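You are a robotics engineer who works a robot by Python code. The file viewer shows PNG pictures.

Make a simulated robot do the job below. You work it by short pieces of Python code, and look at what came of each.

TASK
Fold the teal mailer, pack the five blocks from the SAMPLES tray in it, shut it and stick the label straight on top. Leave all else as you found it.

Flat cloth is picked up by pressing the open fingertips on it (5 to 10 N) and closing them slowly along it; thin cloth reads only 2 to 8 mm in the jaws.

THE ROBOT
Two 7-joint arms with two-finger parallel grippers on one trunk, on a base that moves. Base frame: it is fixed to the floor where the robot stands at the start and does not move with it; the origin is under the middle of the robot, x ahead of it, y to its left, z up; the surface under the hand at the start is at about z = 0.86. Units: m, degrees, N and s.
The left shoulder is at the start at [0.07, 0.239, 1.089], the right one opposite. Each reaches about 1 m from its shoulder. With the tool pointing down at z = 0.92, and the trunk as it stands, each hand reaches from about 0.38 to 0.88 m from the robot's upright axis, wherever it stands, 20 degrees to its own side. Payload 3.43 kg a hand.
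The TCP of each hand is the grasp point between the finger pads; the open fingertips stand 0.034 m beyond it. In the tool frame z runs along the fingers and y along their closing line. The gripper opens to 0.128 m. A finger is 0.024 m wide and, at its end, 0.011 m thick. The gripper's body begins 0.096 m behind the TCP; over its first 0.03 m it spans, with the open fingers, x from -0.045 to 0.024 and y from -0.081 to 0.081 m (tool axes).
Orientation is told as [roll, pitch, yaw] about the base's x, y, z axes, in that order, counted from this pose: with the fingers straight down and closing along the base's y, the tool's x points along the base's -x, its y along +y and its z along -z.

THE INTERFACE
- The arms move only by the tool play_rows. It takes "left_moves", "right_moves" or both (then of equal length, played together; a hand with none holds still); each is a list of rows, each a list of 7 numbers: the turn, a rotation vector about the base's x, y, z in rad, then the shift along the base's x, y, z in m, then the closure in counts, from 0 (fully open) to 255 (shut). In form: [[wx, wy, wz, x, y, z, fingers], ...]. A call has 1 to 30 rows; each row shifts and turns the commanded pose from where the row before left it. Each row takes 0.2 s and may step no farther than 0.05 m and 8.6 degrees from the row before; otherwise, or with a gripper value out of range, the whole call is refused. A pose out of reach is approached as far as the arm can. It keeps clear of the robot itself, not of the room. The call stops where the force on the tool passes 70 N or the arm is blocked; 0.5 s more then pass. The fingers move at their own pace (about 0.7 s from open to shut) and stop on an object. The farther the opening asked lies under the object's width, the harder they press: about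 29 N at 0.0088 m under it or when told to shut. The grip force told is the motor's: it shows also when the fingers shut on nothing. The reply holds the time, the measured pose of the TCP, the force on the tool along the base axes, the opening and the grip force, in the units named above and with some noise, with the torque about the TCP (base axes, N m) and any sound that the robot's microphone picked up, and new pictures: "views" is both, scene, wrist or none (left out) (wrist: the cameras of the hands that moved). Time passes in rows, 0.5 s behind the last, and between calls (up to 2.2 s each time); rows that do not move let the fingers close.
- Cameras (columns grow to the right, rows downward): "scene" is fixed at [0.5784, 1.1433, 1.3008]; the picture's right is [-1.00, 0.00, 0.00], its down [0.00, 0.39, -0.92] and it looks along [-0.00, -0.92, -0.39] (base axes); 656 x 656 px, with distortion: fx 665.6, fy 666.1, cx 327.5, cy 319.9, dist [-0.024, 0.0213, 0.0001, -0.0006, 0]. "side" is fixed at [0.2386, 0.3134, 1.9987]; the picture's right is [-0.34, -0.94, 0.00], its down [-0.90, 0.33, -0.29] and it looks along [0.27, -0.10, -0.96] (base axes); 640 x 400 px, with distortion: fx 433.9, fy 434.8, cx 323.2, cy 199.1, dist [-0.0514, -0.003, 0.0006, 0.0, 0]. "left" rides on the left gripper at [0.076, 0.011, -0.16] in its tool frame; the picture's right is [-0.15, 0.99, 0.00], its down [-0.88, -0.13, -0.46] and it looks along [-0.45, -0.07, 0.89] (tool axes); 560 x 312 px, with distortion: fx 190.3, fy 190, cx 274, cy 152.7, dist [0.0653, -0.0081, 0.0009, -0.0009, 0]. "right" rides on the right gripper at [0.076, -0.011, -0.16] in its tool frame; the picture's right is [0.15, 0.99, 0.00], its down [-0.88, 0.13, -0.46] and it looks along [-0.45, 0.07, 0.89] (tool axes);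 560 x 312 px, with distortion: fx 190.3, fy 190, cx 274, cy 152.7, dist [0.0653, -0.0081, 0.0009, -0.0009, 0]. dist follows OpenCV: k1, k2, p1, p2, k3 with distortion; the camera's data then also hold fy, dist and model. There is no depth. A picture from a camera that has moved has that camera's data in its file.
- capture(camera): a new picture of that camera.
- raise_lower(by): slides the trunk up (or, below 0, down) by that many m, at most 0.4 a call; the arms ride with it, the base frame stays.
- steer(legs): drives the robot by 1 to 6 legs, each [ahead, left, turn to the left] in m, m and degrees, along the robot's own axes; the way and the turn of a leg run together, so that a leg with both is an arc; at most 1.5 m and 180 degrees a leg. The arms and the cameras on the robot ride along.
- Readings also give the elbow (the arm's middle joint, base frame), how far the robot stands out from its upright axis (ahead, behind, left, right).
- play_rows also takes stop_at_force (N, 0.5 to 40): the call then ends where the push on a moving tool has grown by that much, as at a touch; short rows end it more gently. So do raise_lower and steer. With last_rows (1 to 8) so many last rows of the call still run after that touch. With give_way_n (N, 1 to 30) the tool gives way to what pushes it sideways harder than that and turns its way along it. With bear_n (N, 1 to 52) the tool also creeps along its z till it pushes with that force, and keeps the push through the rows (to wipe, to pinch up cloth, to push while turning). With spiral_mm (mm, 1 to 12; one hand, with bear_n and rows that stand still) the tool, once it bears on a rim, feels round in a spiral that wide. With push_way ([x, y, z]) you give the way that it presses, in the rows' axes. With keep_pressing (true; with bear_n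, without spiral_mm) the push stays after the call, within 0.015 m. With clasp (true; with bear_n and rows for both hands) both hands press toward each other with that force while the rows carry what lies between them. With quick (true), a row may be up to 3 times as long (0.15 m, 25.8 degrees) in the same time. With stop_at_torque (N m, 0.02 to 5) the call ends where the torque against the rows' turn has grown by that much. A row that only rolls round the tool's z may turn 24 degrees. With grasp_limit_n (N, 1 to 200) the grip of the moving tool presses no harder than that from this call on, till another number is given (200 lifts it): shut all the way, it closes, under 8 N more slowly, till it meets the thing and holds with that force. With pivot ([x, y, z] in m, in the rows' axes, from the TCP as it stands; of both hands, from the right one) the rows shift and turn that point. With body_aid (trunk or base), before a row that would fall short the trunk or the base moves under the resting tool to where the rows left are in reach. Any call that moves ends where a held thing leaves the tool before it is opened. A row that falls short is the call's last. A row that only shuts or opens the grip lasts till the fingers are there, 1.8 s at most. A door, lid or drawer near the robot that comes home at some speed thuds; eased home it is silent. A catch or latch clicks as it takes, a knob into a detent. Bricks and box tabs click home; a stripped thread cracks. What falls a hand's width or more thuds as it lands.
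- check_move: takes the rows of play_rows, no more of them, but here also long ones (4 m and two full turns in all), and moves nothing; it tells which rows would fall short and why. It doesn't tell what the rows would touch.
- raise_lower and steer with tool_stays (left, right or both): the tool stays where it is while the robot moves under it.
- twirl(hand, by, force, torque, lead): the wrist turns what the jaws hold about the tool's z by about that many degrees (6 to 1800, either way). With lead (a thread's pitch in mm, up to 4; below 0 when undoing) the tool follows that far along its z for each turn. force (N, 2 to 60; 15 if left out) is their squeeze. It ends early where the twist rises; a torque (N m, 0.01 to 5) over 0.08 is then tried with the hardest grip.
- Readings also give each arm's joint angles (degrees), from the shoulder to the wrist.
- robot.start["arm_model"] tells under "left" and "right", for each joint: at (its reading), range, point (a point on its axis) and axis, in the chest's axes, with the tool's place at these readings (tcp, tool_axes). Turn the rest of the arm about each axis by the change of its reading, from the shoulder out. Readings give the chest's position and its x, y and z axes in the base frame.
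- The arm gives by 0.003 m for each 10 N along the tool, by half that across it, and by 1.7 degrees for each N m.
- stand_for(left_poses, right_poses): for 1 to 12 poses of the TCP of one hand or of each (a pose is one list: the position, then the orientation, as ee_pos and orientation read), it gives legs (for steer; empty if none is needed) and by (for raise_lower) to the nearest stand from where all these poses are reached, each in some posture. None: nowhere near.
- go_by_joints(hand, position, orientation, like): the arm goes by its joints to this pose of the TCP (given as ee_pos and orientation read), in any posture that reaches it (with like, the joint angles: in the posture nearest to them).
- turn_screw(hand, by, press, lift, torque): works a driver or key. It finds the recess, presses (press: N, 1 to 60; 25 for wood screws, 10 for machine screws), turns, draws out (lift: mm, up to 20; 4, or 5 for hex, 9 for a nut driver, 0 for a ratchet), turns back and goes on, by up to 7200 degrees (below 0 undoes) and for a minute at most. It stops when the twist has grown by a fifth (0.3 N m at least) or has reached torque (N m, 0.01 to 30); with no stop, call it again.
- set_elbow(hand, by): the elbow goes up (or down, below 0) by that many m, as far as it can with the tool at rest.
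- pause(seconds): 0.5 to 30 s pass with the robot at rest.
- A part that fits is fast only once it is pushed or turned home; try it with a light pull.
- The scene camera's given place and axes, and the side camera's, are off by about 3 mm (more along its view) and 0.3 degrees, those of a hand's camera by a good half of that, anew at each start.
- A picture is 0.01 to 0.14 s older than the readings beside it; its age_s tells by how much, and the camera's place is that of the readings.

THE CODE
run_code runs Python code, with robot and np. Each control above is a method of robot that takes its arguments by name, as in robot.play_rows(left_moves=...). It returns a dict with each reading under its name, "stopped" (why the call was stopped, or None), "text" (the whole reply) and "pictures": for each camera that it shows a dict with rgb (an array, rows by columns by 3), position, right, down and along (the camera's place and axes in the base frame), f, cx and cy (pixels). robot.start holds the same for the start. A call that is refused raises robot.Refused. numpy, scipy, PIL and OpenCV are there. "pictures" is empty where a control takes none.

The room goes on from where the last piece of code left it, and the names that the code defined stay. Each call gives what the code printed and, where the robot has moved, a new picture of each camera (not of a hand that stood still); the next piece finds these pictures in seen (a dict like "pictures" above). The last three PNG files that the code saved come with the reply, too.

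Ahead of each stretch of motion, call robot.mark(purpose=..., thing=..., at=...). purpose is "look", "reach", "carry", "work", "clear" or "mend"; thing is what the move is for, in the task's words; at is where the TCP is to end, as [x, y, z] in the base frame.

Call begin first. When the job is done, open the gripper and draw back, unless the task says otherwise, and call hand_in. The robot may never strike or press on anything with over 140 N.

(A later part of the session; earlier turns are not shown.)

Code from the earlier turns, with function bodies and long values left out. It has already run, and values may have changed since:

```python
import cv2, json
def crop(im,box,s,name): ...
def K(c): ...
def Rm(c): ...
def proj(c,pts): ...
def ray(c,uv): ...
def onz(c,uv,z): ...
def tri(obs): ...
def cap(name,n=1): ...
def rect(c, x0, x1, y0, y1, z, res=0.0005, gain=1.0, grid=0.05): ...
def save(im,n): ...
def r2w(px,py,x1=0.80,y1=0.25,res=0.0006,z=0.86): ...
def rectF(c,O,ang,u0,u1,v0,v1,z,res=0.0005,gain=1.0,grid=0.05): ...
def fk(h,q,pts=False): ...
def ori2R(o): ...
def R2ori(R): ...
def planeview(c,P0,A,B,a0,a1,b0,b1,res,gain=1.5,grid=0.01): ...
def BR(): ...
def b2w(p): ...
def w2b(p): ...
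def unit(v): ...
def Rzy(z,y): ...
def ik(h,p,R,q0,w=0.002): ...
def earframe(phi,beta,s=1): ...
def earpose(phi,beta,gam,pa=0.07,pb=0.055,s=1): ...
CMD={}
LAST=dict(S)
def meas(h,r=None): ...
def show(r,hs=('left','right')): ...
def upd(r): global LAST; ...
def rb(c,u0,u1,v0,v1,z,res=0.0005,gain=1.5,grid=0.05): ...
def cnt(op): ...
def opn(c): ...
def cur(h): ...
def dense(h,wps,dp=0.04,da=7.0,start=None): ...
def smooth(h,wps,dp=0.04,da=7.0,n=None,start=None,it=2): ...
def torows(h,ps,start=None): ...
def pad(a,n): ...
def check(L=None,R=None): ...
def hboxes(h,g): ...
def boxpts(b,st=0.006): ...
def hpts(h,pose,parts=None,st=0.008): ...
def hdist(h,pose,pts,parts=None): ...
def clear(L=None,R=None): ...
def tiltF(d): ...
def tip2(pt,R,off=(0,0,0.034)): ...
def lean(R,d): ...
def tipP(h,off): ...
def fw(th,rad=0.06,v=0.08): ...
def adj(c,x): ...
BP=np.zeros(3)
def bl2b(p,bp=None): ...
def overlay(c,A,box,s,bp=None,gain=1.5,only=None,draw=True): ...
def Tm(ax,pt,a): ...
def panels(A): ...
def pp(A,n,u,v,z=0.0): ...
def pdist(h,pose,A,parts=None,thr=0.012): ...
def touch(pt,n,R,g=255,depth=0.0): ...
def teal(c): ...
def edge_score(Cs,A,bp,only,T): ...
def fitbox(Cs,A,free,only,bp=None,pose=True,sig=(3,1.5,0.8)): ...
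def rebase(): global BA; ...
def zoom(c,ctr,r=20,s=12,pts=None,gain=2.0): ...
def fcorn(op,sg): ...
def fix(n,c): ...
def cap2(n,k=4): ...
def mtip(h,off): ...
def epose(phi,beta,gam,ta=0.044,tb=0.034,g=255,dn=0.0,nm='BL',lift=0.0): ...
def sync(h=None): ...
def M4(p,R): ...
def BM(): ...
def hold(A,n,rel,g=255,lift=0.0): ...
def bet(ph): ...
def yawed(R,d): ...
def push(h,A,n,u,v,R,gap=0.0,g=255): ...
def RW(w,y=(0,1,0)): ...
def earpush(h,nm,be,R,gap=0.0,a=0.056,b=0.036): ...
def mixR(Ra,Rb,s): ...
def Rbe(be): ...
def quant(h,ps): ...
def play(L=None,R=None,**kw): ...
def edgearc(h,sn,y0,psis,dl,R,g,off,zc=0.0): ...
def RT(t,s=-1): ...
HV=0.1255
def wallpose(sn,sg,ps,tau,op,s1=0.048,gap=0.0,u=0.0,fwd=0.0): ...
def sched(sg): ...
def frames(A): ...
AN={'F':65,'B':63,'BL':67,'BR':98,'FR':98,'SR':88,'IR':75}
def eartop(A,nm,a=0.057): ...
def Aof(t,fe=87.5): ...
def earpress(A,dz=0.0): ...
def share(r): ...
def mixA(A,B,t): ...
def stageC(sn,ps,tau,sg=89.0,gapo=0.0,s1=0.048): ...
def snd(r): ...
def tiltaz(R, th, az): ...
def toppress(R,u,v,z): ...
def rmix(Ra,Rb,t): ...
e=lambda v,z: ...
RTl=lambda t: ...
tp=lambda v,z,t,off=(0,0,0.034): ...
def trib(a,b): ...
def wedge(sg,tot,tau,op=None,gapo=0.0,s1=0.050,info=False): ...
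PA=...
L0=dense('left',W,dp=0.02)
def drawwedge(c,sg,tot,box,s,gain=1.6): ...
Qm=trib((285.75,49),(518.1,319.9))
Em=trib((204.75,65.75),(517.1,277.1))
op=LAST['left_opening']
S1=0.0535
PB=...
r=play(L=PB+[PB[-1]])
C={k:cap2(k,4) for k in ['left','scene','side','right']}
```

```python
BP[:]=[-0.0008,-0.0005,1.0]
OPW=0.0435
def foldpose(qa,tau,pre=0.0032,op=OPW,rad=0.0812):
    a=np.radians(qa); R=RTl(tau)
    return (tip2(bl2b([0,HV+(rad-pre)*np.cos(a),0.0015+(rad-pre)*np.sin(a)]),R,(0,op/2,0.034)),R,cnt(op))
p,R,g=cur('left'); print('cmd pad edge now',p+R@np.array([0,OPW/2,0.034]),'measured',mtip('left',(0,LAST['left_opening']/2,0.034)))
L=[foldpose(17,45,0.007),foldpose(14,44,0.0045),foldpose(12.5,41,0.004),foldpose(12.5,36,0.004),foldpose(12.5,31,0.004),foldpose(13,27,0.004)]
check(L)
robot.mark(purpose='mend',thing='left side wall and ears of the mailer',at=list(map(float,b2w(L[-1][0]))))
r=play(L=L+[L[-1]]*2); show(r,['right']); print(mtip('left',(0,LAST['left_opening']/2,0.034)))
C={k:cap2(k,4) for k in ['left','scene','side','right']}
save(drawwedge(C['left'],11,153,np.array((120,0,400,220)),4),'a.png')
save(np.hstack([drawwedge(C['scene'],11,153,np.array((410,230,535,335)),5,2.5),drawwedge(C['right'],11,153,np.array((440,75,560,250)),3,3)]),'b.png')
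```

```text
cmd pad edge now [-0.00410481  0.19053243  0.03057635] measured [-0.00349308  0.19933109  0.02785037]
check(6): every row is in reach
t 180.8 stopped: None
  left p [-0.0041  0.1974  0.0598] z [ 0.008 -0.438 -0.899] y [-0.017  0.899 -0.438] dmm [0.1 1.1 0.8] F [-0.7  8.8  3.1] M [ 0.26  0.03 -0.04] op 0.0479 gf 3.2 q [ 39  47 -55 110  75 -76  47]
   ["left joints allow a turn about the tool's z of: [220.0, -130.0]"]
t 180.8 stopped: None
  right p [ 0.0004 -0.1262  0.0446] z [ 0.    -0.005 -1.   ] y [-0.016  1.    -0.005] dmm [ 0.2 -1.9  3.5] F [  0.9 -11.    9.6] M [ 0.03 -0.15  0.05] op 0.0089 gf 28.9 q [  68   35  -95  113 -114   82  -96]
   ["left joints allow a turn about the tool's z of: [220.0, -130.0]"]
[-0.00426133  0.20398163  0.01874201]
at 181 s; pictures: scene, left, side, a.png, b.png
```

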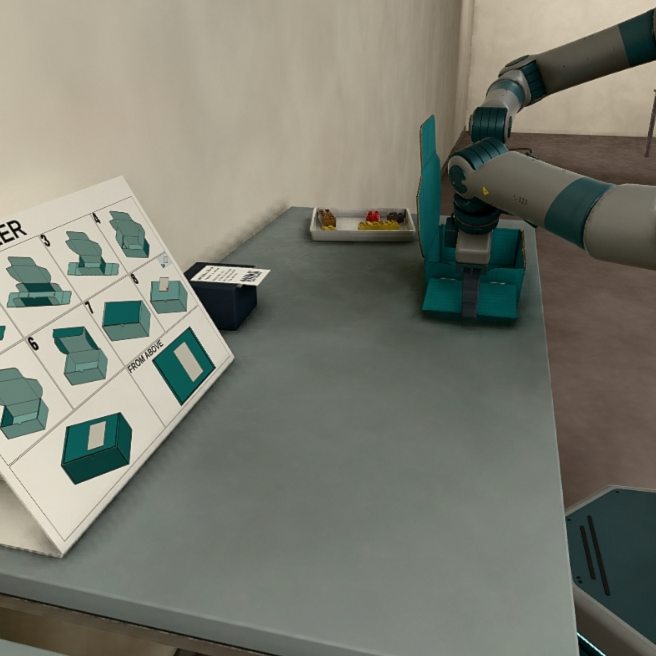

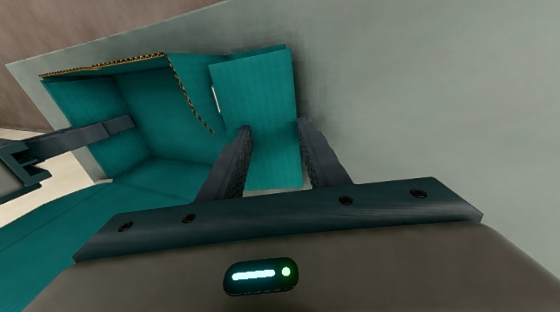

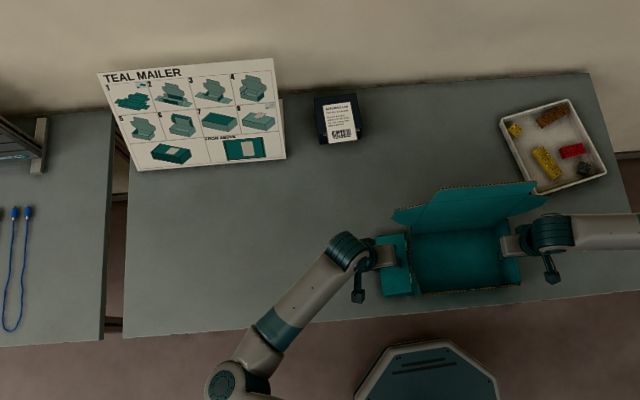

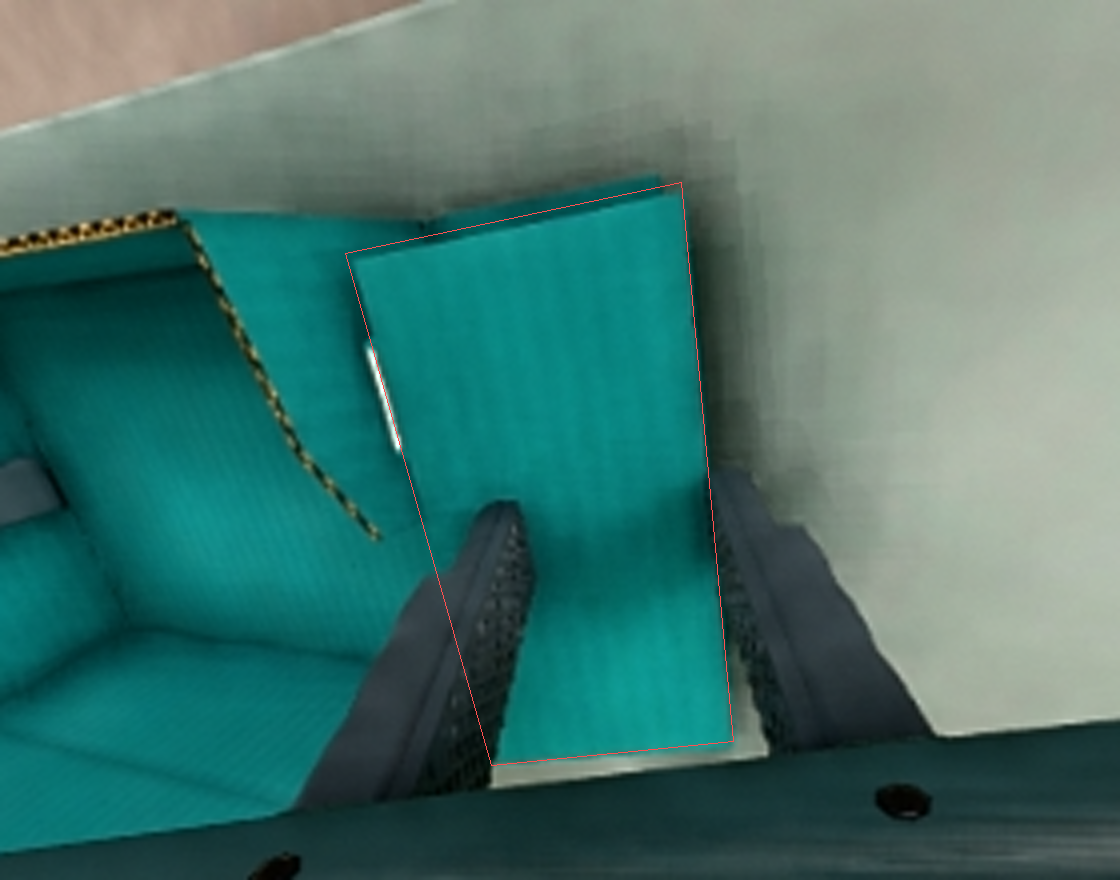

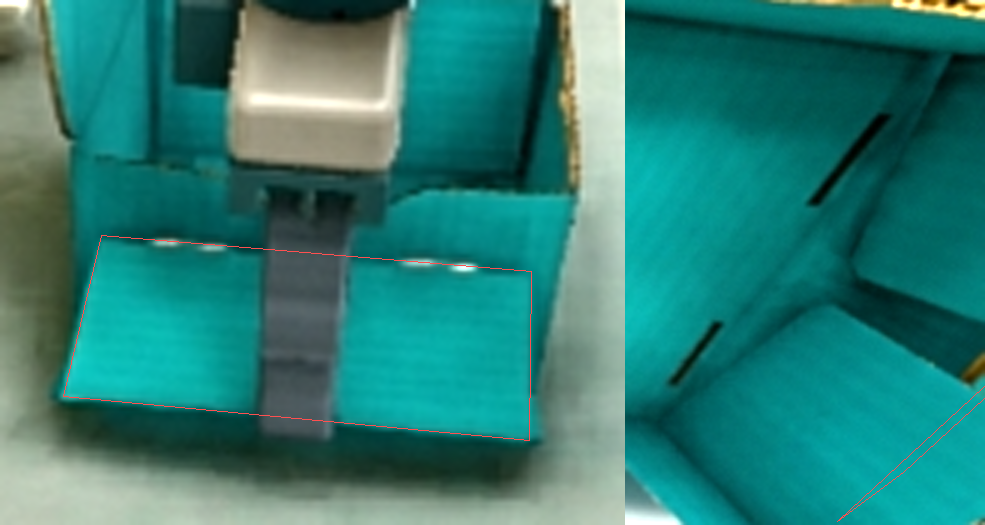

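```python
L=[foldpose(*x) for x in [(16.5,24.5,0.0037),(20,23,0.0035),(23,22.5,0.0033),(26,22.5,0.003),(30,23.5,0.003),(34,26,0.003),(39,29,0.003),(45,31,0.003),(52,32,0.0035)]]
check(L)
robot.mark(purpose='work',thing='left side wall of the mailer',at=list(map(float,b2w(L[-1][0]))))
r=play(L=L,stop_at_force=9); show(r,['right']); print(mtip('left',(0,LAST['left_opening']/2,0.034)))
C={k:cap2(k,4) for k in ['left','scene','side','right']}
save(drawwedge(C['left'],50,152,np.array((120,0,400,220)),4),'a.png')
save(np.hstack([drawwedge(C['scene'],50,152,np.array((410,230,535,335)),5,2.5),drawwedge(C['right'],50,152,np.array((440,75,560,250)),3,3)]),'b.png')
```

```text
check(9): every row is in reach
t 183.4 stopped: None
  left p [-0.0038  0.1732  0.1054] z [ 0.009 -0.513 -0.858] y [-0.019  0.858 -0.514] dmm [0.  0.8 2.3] F [-1.6  8.6  7.7] M [0.34 0.07 0.  ] op 0.0481 gf 1.7 q [ 41  46 -52 113  80 -76  50]
   ["left joints allow a turn about the tool's z of: [220.0, -120.0]"]
t 183.4 stopped: None
  right p [ 1.000e-04 -1.259e-01  4.430e-02] z [ 0.    -0.005 -1.   ] y [-0.016  1.    -0.005] dmm [-0.1 -1.6  3.2] F [ 2.1 -8.5  9.4] M [0.06 0.93 0.19] op 0.0089 gf 29.4 q [  68   35  -95  113 -114   82  -96]
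   ["left joints allow a turn about the tool's z of: [220.0, -120.0]"]
[-0.00394678  0.1764007   0.06387519]
at 183 s; pictures: scene, left, side, a.png, b.png
```

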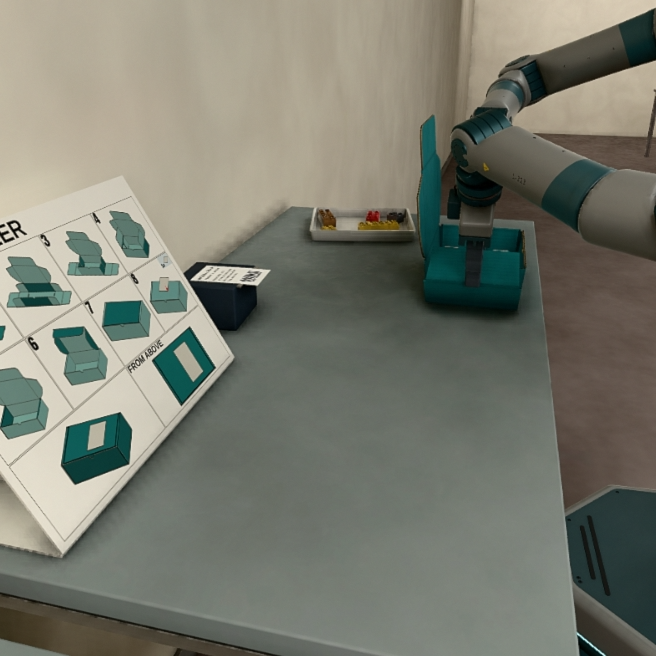

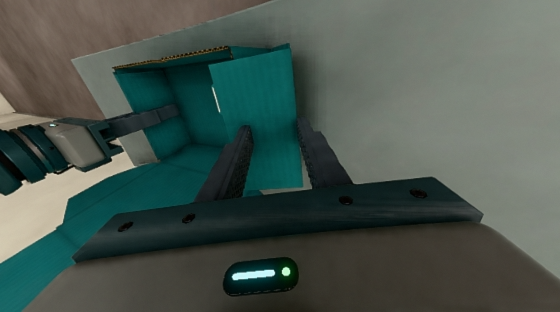

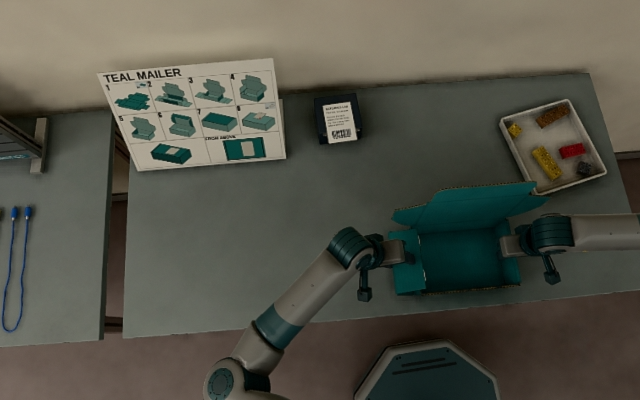

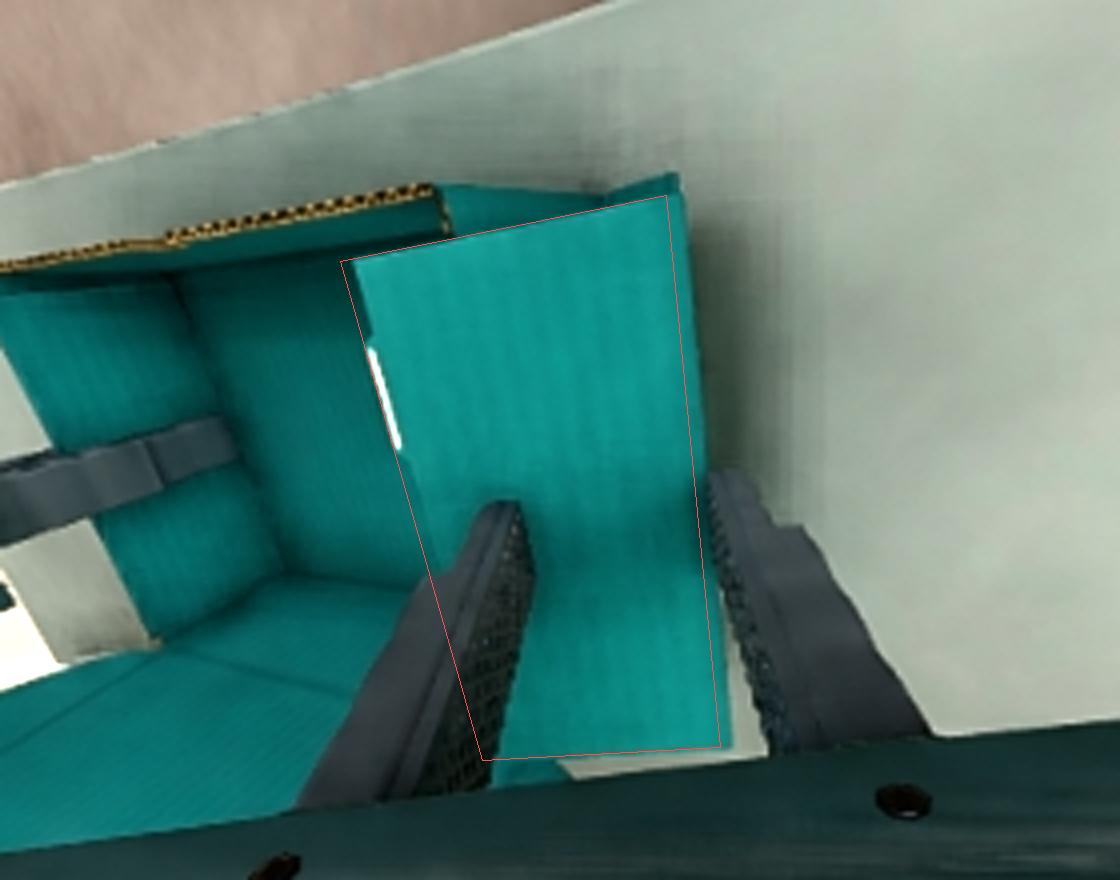

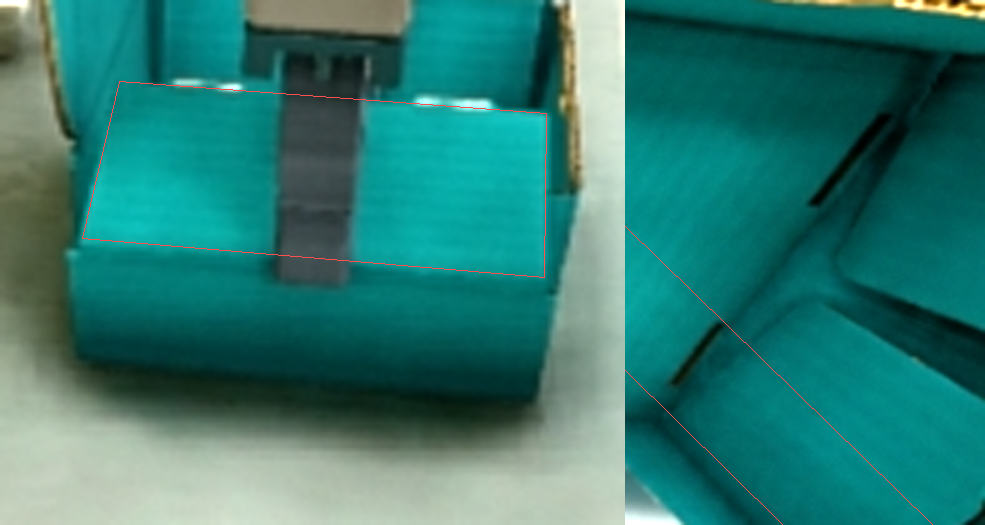

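```python
S1=0.0565
CMD['left']=(CMD['left'][0]+BR()@np.array([0,0,0.0]),CMD['left'][1])
L=[wedge(49,154,25,0.0435,s1=S1,info=1),wedge(49.5,159,20,0.0435,s1=S1,info=1),wedge(50,160,21,0.055,s1=S1,info=1),wedge(50,160,22,0.055,s1=S1,info=1),wedge(51,161,28,0.055,s1=S1,info=1),wedge(53,162,34,0.055,s1=S1,info=1)]
print([round(w[0][2]-0,4) for w in L],cur('left')[0])
robot.mark(purpose='work',thing='left side wall of the mailer',at=list(map(float,b2w(L[-1][0]))))
r=play(L=L[:4]+[L[3]]); show(r,['right'])
C={k:cap2(k,3) for k in ['left','scene']}
save(drawwedge(C['left'],50,160,np.array((180,20,380,200)),5),'a.png')
save(drawwedge(C['scene'],50,160,np.array((410,230,535,335)),6,2.5),'b.png')
```

```text
(49, 154, 25) edge [0.1088 0.0985] op 0.0435 o1 0.049 o2 -1 depth -0.0025 low 0.0641 tcp [-0.004  0.17   0.109]
(49.5, 159, 20) edge [0.1056 0.0929] op 0.0435 o1 0.049 o2 -1 depth -0.0025 low 0.0653 tcp [-0.004  0.165  0.108]
(50, 160, 21) edge [0.1046 0.0921] op 0.055 o1 0.049 o2 -1 depth -0.0007 low 0.0598 tcp [-0.004  0.17   0.105]
(50, 160, 22) edge [0.1046 0.0921] op 0.055 o1 0.049 o2 -1 depth 0.0001 low 0.0587 tcp [-0.004  0.171  0.105]
(51, 161, 28) edge [0.103  0.0917] op 0.055 o1 0.0487 o2 -1 depth 0.0058 low 0.0526 tcp [-0.004  0.171  0.101]
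(53, 162, 34) edge [0.1003 0.0922] op 0.055 o1 0.0476 o2 -1 depth 0.0114 low 0.0476 tcp [-0.004  0.17   0.097]
[np.float64(0.1087), np.float64(0.1084), np.float64(0.1053), np.float64(0.1047), np.float64(0.1007), np.float64(0.0973)] [-0.00381768  0.17238277  0.10308781]
t 184.6 stopped: None
  left p [-0.0044  0.1672  0.104 ] z [ 0.013 -0.365 -0.931] y [-0.018  0.931 -0.365] dmm [-0.6 -3.3 -0.7] F [-0.7  1.4  0.1] M [-0.02  0.04  0.  ] op 0.0546 gf 0.0 q [ 45  43 -56 116  73 -84  57]
   ["left joints allow a turn about the tool's z of: [230.0, -130.0]"]
t 184.6 stopped: None
  right p [-0.0003 -0.1253  0.0443] z [ 0.002 -0.005 -1.   ] y [-0.016  1.    -0.005] dmm [-0.5 -1.1  3.2] F [ 1.5 -4.2  7.5] M [-0.03 -0.14 -0.03] op 0.0089 gf 29.0 q [  68   35  -95  113 -114   82  -96]
   ["left joints allow a turn about the tool's z of: [230.0, -130.0]"]
at 185 s; pictures: scene, left, side, a.png, b.png
```

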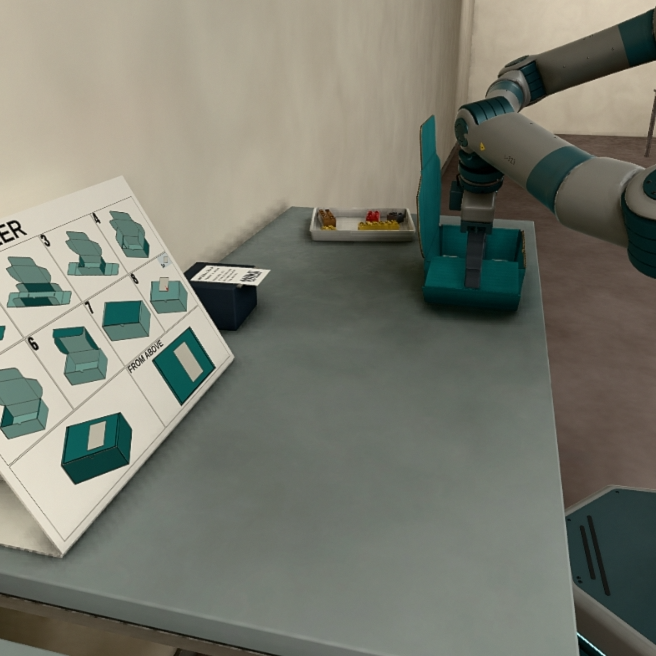

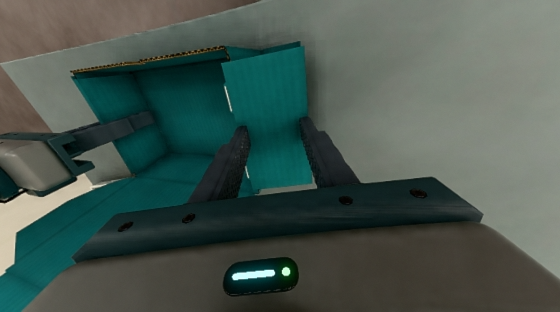

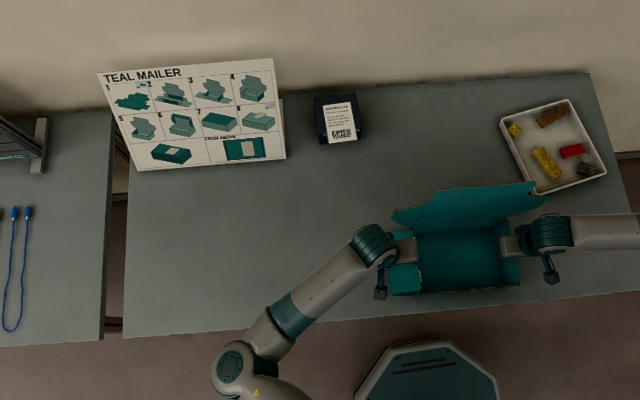

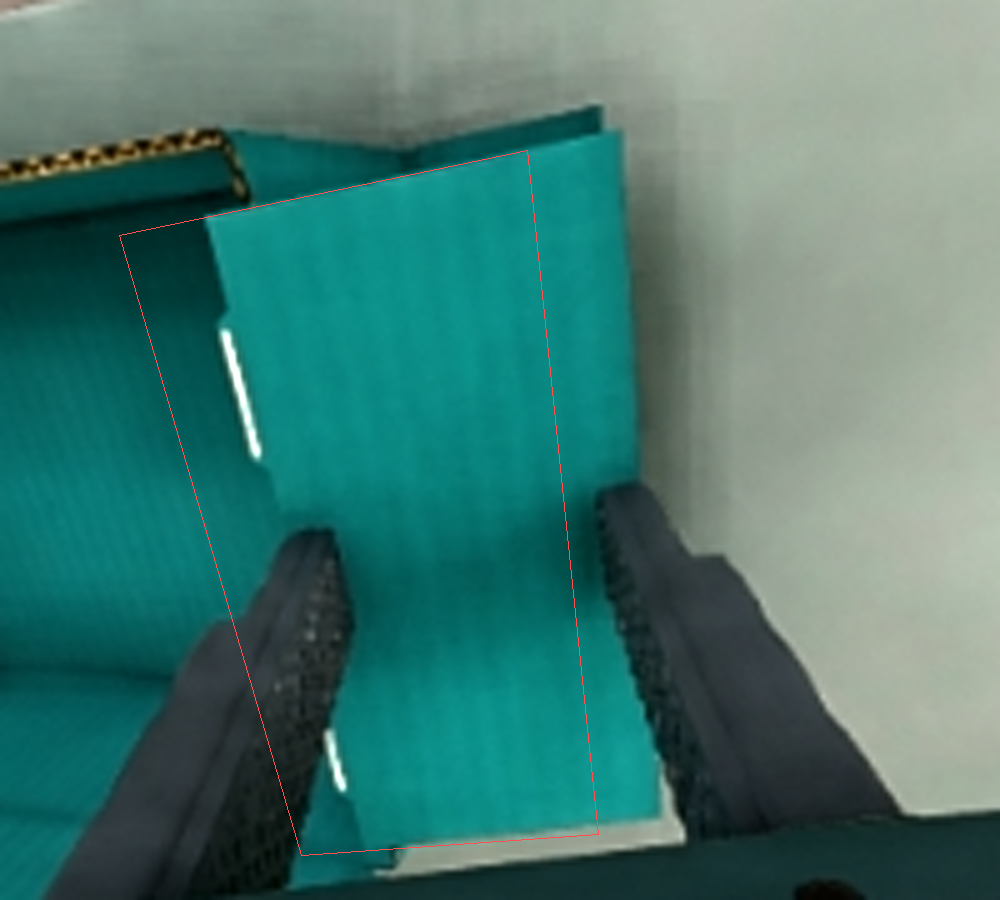

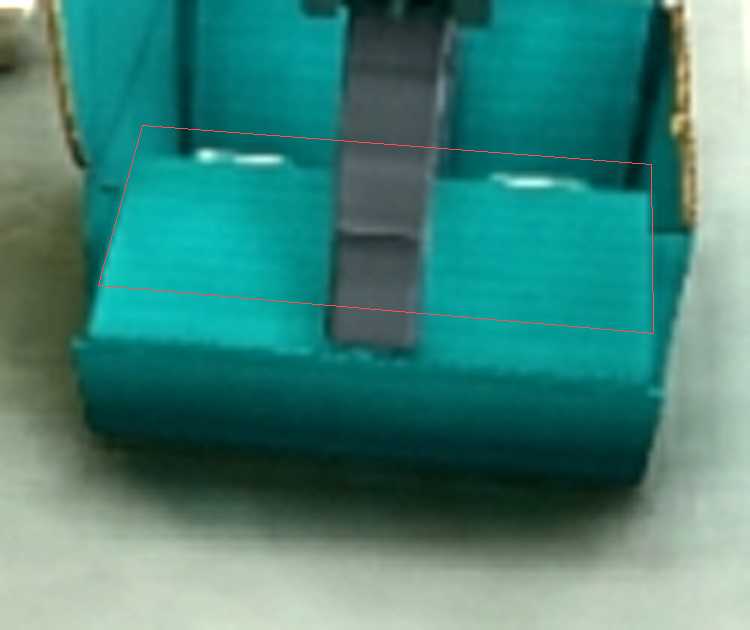

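```python
def raypl(c,px,u):
    o=w2b(np.array(c['position'])); d=np.ravel(ray(c,np.array([px],float)))@BR(); return o,d
def foldq(c,px,dv=-0.0015):
    o,d=raypl(c,px,0); best=[]
    for t in np.arange(0.05,0.4,0.0002):
        X=o+t*d; best.append((abs(np.hypot(X[1]-HV-dv,X[2]-0.0015)-0.0825)+0.3*abs(X[0]+0.079),X))
    X=min(best,key=lambda x:x[0])[1]; return X.round(4),np.degrees(np.arctan2(X[2]-0.0015,X[1]-HV-dv)).round(1)
print(trib((303.9,45.5),(517.8,293.7)),foldq(C['left'],(303.9,45.5)))
print('edge',trib((220.5,62.7),(517.5,262.2)))
op=LAST['left_opening']
print('outer pad edge',mtip('left',(0,op/2,0.034)),'inner pad edge',mtip('left',(0,-op/2,0.034)))
```

```text
(array([-0.0808,  0.1887,  0.0562]), array([-0.0801,  0.1886,  0.0562])) (array([-0.0808,  0.188 ,  0.0535]), np.float64(39.1))
edge (array([-0.0769,  0.1189,  0.0875]), array([-0.0753,  0.1189,  0.0876]))
outer pad edge [-0.00444441  0.18025208  0.06238354] inner pad edge [-0.00348014  0.12942547  0.08230554]
at 185 s; pictures: none, as the robot has not moved
```

```python
BP[1]=-0.0012
CMD['left']=meas('left')
L1=[wedge(37.5,154.5,22,0.073,s1=0.075,info=1),wedge(37.5,154.5,24,0.073,s1=0.075,info=1),wedge(37.5,155,31,0.073,s1=0.075,info=1),wedge(37.5,155,38,0.073,s1=0.075,info=1)]
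L2=[wedge(*x[:3],s1=x[3],info=1) for x in [(39,156,40,0.072),(45,158,41,0.064),(52,160,41,0.057),(60,163,40,0.052),(68,166,38,0.05),(76,170,36,0.05),(82,174,35,0.05),(86,178,34,0.05)]]
check(L1+L2)
robot.mark(purpose='mend',thing='left side wall of the mailer',at=list(map(float,b2w(L1[-1][0]))))
r=play(L=L1); C={k:cap2(k,2) for k in ['left','scene']}
op=LAST['left_opening']; print('outer pad edge',mtip('left',(0,op/2,0.034)))
save(drawwedge(C['left'],37.5,155,np.array((180,20,380,200)),5),'a.png')
save(drawwedge(C['scene'],37.5,155,np.array((410,230,535,335)),6,2.5),'b.png')
```

```text
(37.5, 154.5, 22) edge [0.1202 0.0864] op 0.073 o1 0.0673 o2 -1 depth -0.0061 low 0.0521 tcp [-0.004  0.176  0.101]
(37.5, 154.5, 24) edge [0.1202 0.0864] op 0.073 o1 0.0674 o2 -1 depth -0.0035 low 0.0491 tcp [-0.004  0.177  0.099]
(37.5, 155, 31) edge [0.1199 0.0858] op 0.073 o1 0.0673 o2 -1 depth 0.0053 low 0.0392 tcp [-0.004  0.178  0.093]
(37.5, 155, 38) edge [0.1199 0.0858] op 0.073 o1 0.0662 o2 -1 depth 0.0132 low 0.0308 tcp [-0.004  0.179  0.087]
(39, 156, 40) edge [0.118  0.0862] op 0.0625 o1 0.0625 o2 -1 depth 0.0156 low 0.0346 tcp [-0.004  0.176  0.088]
(45, 158, 41) edge [0.111  0.0899] op 0.054 o1 0.054 o2 -1 depth 0.0162 low 0.0404 tcp [-0.004  0.173  0.091]
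(52, 160, 41) edge [0.1023 0.0938] op 0.0496 o1 0.0469 o2 0.0496 depth 0.0154 low 0.0456 tcp [-0.004  0.17   0.095]
(60, 163, 40) edge [0.0913 0.0961] op 0.0463 o1 0.0417 o2 0.0463 depth 0.015 low 0.0508 tcp [-0.004  0.163  0.099]
(68, 166, 38) edge [0.0798 0.0969] op 0.046 o1 0.0397 o2 0.046 depth 0.0149 low 0.0546 tcp [-0.003  0.153  0.102]
(76, 170, 36) edge [0.0677 0.0949] op 0.0479 o1 0.0391 o2 0.0479 depth 0.0162 low 0.0555 tcp [-0.003  0.142  0.104]
(82, 174, 35) edge [0.0585 0.091 ] op 0.0498 o1 0.0382 o2 0.0498 depth 0.0181 low 0.0538 tcp [-0.003  0.133  0.102]
(86, 178, 34) edge [0.0524 0.0861] op 0.0513 o1 0.0372 o2 0.0513 depth 0.0199 low 0.0515 tcp [-0.003  0.127  0.1  ]
check(12): every row is in reach
t 185.9 stopped: None
  left p [-0.0039  0.179   0.0891] z [ 0.004 -0.623 -0.783] y [-0.008  0.783 -0.623] dmm [0.  0.1 2.3] F [0.  1.8 1.9] M [ 0.13 -0.01 -0.02] op 0.0726 gf 0.7 q [ 36  48 -49 109  86 -70  40]
   ["left joints allow a turn about the tool's z of: [210.0, -130.0]"]
outer pad edge [-0.00404921  0.1862657   0.03989412]
at 186 s; pictures: scene, left, side, a.png, b.png
```

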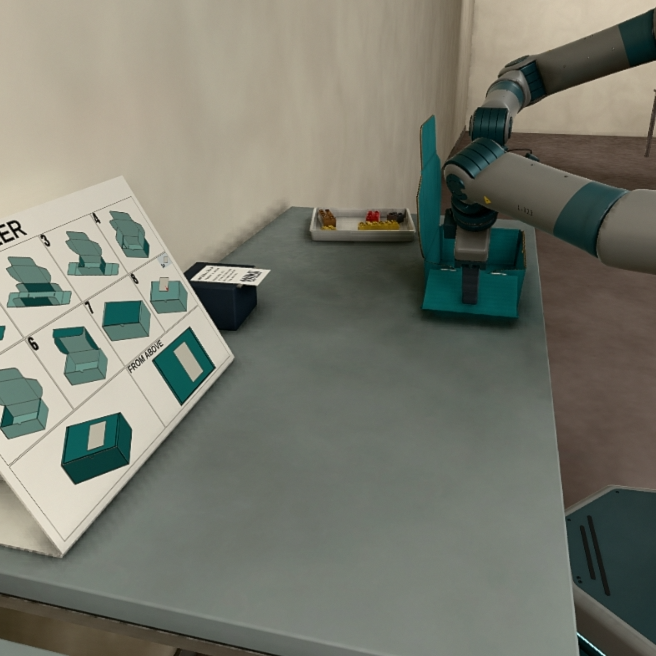

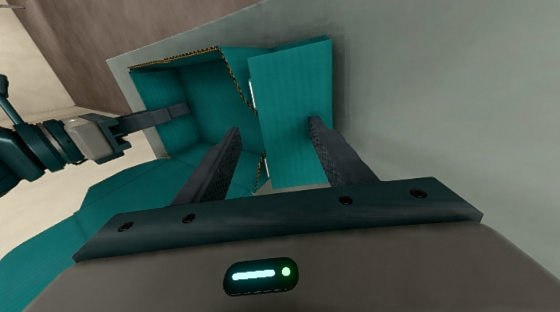

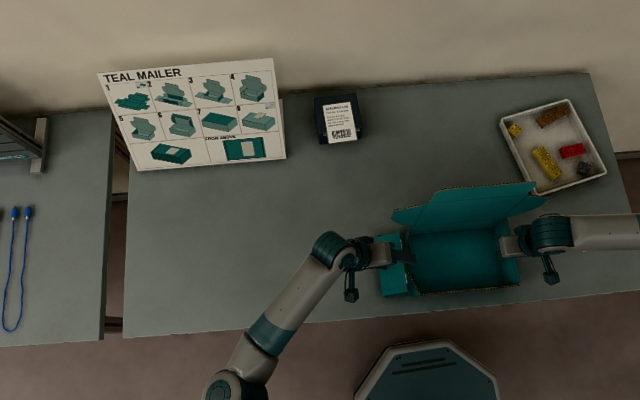

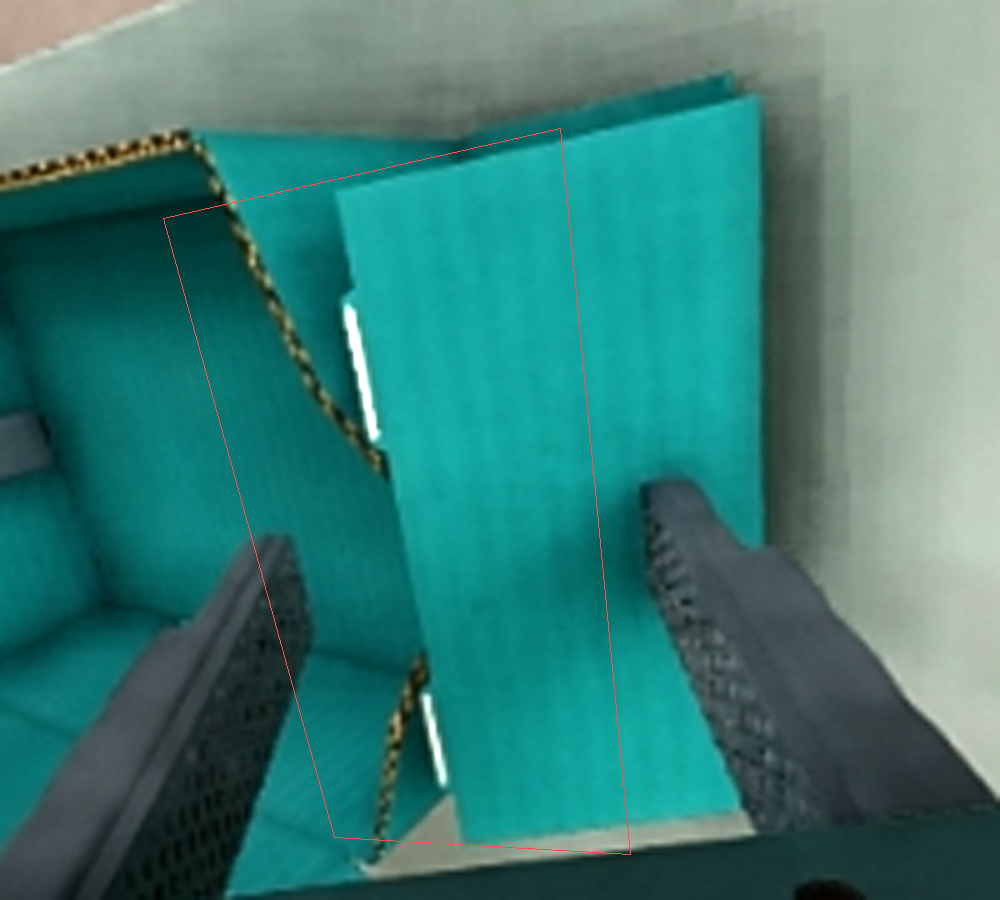

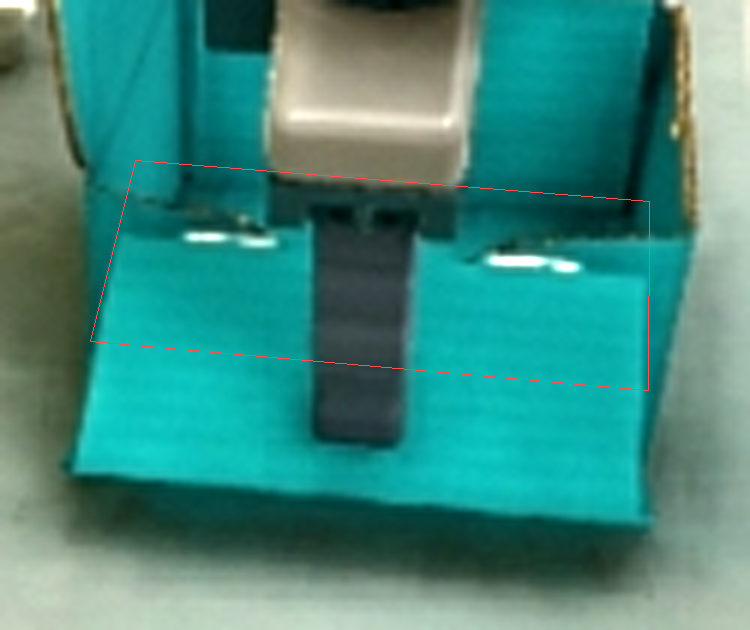

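```python
print(foldq(C['left'],(331.9,38.9)))
CMD['left']=meas('left')
S1=0.053; OW=0.049
def byinner(v,z,tau,op): R=RTl(tau); return (tip2(bl2b([0,v,z]),R,(0,-op/2-0.010,0.034)),R,cnt(op))
W=[byinner(0.15,0.106,41,0.073),byinner(0.19,0.118,45,0.063),byinner(0.228,0.112,48,OW),byinner(0.232,0.092,50,OW),byinner(0.222,0.076,50,OW)]
L0=smooth('left',W,dp=0.022,it=1)
for w in L0: print(w[0].round(3),round(w[2]),pdist('left',w,{**AN,'SL':13,'IL':72},['tip-','fin-']))
PA=[wedge(12,t,50,OW,s1=S1,info=1) for t in (86,97,108,118,127,134,139)]
check(L0+PA)
robot.mark(purpose='mend',thing='left side wall of the mailer',at=list(map(float,b2w(PA[-1][0]))))
r=play(L=L0+PA[:5]); show(r,['right'])
C={k:cap2(k,2) for k in ['left','scene']}
op=LAST['left_opening']; print('outer pad edge',mtip('left',(0,op/2,0.034)),'inner',mtip('left',(0,-op/2,0.034)))
save(drawwedge(C['left'],12,127,np.array((180,20,380,200)),5),'a.png')
save(drawwedge(C['scene'],12,127,np.array((410,230,535,335)),6,2.5),'b.png')
```

```text
(array([-0.0798,  0.2049,  0.0174]), np.float64(11.1))
[-0.004  0.197  0.097] 110 {}
[-0.005  0.215  0.104] 115 {}
[-0.005  0.234  0.11 ] 125 {}
[-0.005  0.254  0.111] 139 {'IL': (0.0087, 'tip-')}
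[-0.006  0.273  0.108] 157 {}
[-0.006  0.278  0.089] 157 {}
[-0.006  0.269  0.071] 157 {'IL': (0.0098, 'tip-')}
(12, 86, 50) edge [0.2104 0.0972] op 0.049 o1 0.0296 o2 -1 depth -0.0379 low 0.0205 tcp [-0.005  0.257  0.07 ]
(12, 97, 50) edge [0.1958 0.0968] op 0.049 o1 0.0361 o2 -1 depth -0.0301 low 0.0205 tcp [-0.005  0.247  0.07 ]
(12, 108, 50) edge [0.1816 0.0936] op 0.049 o1 0.0411 o2 -1 depth -0.0212 low 0.0186 tcp [-0.005  0.237  0.068]
(12, 118, 50) edge [0.1694 0.0884] op 0.049 o1 0.044 o2 -1 depth -0.0125 low 0.0152 tcp [-0.005  0.228  0.064]
(12, 127, 50) edge [0.1593 0.082 ] op 0.049 o1 0.0453 o2 -1 depth -0.0043 low 0.0109 tcp [-0.005  0.221  0.06 ]
(12, 134, 50) edge [0.1523 0.076 ] op 0.049 o1 0.0455 o2 -1 depth 0.0015 low 0.0073 tcp [-0.005  0.217  0.056]
(12, 139, 50) edge [0.1477 0.0712] op 0.049 o1 0.0452 o2 -1 depth 0.0052 low 0.0047 tcp [-0.005  0.214  0.054]
check(14): every row is in reach
t 188.9 stopped: None
  left p [-0.0045  0.2218  0.0573] z [ 0.016 -0.765 -0.644] y [-0.016  0.644 -0.765] dmm [ 0.1  0.4 -2.7] F [0.3 0.5 0.4] M [-0.04  0.02 -0.02] op 0.049 gf 0.1 q [ 28  51 -44 100 101 -64  20]
   ["left joints allow a turn about the tool's z of: [190.0, -150.0]"]
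t 188.9 stopped: None
  right p [ 0.0005 -0.1225  0.0447] z [ 0.004 -0.003 -1.   ] y [-0.018  1.    -0.003] dmm [0.3 1.8 3.6] F [-1.4 -0.4  6.5] M [ 0.07 -0.32  0.13] op 0.0089 gf 29.3 q [  68   35  -95  114 -115   81  -95]
   ["left joints allow a turn about the tool's z of: [190.0, -150.0]"]
outer pad edge [-0.00438018  0.2115591   0.01665928] inner [-0.00359628  0.18000671  0.05414038]
at 189 s; pictures: scene, left, side, a.png, b.png
```

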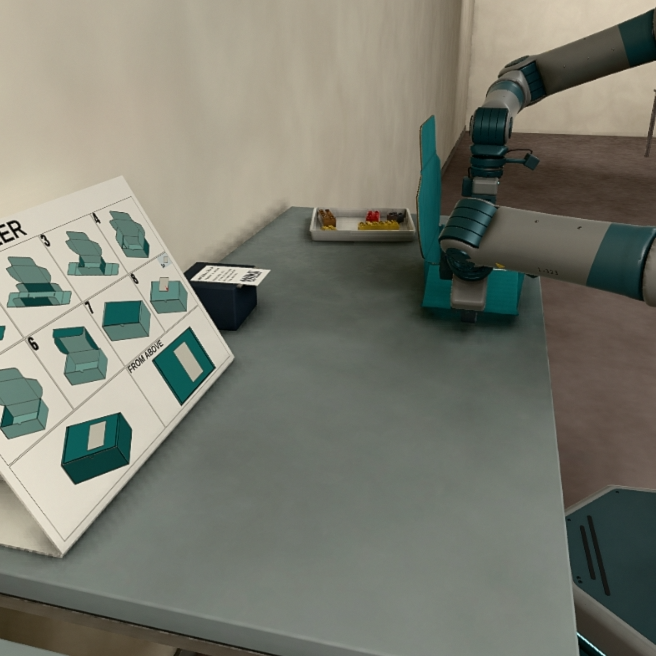

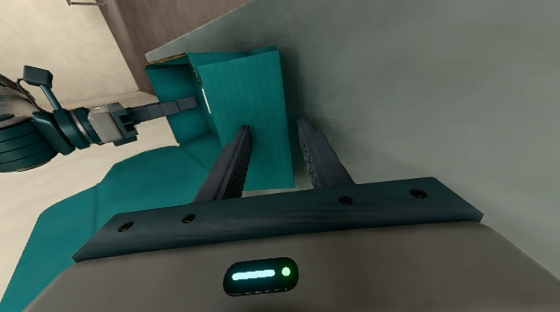

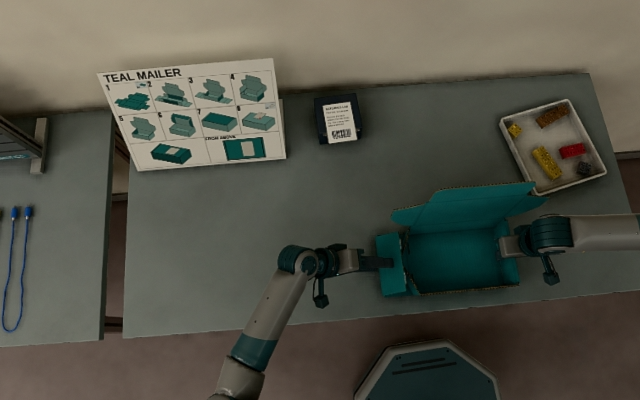

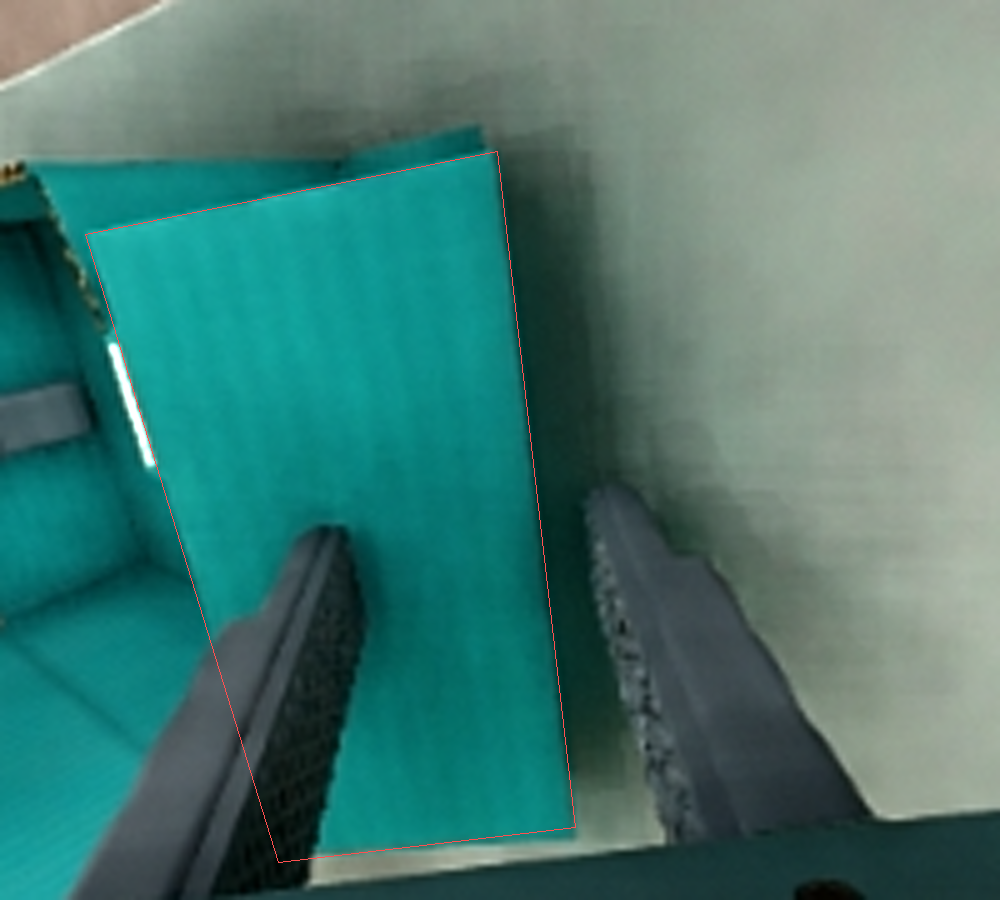

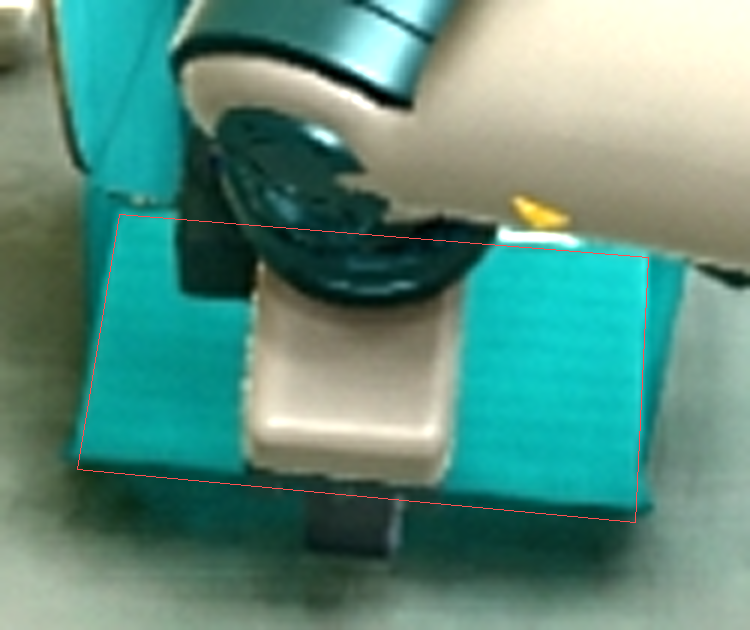

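```python
print(foldq(C['left'],(279.1,49.9),dv=0.001))
BP[1]=0.0006; CMD['left']=meas('left'); S1=0.050
L=[wedge(13,134,50,0.049,s1=S1,info=1),wedge(13,139,50,0.0455,s1=S1,info=1),wedge(13,141,50,0.0415,s1=S1,info=1),wedge(12.5,143,48,0.0415,s1=S1,info=1),wedge(12,147,44,0.0415,s1=S1,info=1),wedge(11.5,151,40,0.0415,s1=S1,info=1),wedge(12,154,37,0.0415,s1=S1,info=1)]
robot.mark(purpose='work',thing='left side wall and ears of the mailer',at=list(map(float,b2w(L[-1][0]))))
r=play(L=L+[L[-1]]); show(r,['right'])
C={k:cap2(k,2) for k in ['left','scene','right']}
op=LAST['left_opening']; print('outer pad edge',mtip('left',(0,op/2,0.034)),'inner',mtip('left',(0,-op/2,0.034)))
save(drawwedge(C['left'],12,154,np.array((180,20,380,200)),5),'a.png')
save(np.hstack([drawwedge(C['scene'],12,154,np.array((410,230,535,335)),5,2.5),drawwedge(C['right'],12,154,np.array((440,75,560,250)),3,3)]),'b.png')
```

```text
(array([-0.0797,  0.0945, -0.0745]), np.float64(-112.8))
(13, 134, 50) edge [0.1519 0.0774] op 0.049 o1 0.0425 o2 -1 depth 0.0013 low 0.0066 tcp [-0.005  0.22   0.056]
(13, 139, 50) edge [0.1473 0.0726] op 0.0455 o1 0.0422 o2 -1 depth 0.0048 low 0.0068 tcp [-0.005  0.217  0.055]
(13, 141, 50) edge [0.1456 0.0706] op 0.0415 o1 0.0421 o2 -1 depth 0.0062 low 0.0088 tcp [-0.005  0.215  0.055]
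(12.5, 143, 48) edge [0.1442 0.0678] op 0.0415 o1 0.0421 o2 -1 depth 0.0062 low 0.0083 tcp [-0.005  0.214  0.055]
(12, 147, 44) edge [0.1413 0.0627] op 0.0415 o1 0.0421 o2 -1 depth 0.0062 low 0.0079 tcp [-0.004  0.211  0.054]
(11.5, 151, 40) edge [0.1388 0.0575] op 0.0415 o1 0.0421 o2 -1 depth 0.0062 low 0.0076 tcp [-0.004  0.209  0.054]
(12, 154, 37) edge [0.1368 0.0547] op 0.0415 o1 0.0421 o2 -1 depth 0.0062 low 0.0086 tcp [-0.004  0.207  0.055]
t 190.9 stopped: None
  left p [-0.003   0.2092  0.0571] z [ 0.01  -0.603 -0.798] y [-0.013  0.797 -0.603] dmm [1.4 1.8 2.2] F [-1.1  1.4  1.4] M [-0.03 -0.02 -0.01] op 0.0414 gf 0.1 q [ 34  50 -50 106  86 -68  35]
   ["left joints allow a turn about the tool's z of: [200.0, -140.0]"]
t 190.9 stopped: None
  right p [ 0.0007 -0.1229  0.0446] z [ 0.005 -0.003 -1.   ] y [-0.018  1.    -0.003] dmm [0.5 1.4 3.5] F [-0.  -2.4  6.9] M [ 0.03 -0.36 -0.07] op 0.0088 gf 28.3 q [  68   35  -95  114 -115   82  -95]
   ["left joints allow a turn about the tool's z of: [200.0, -140.0]"]
outer pad edge [-0.00297696  0.20521621  0.01749574] inner [-0.00245575  0.17220035  0.04246855]
at 191 s; pictures: scene, left, side, a.png, b.png
```

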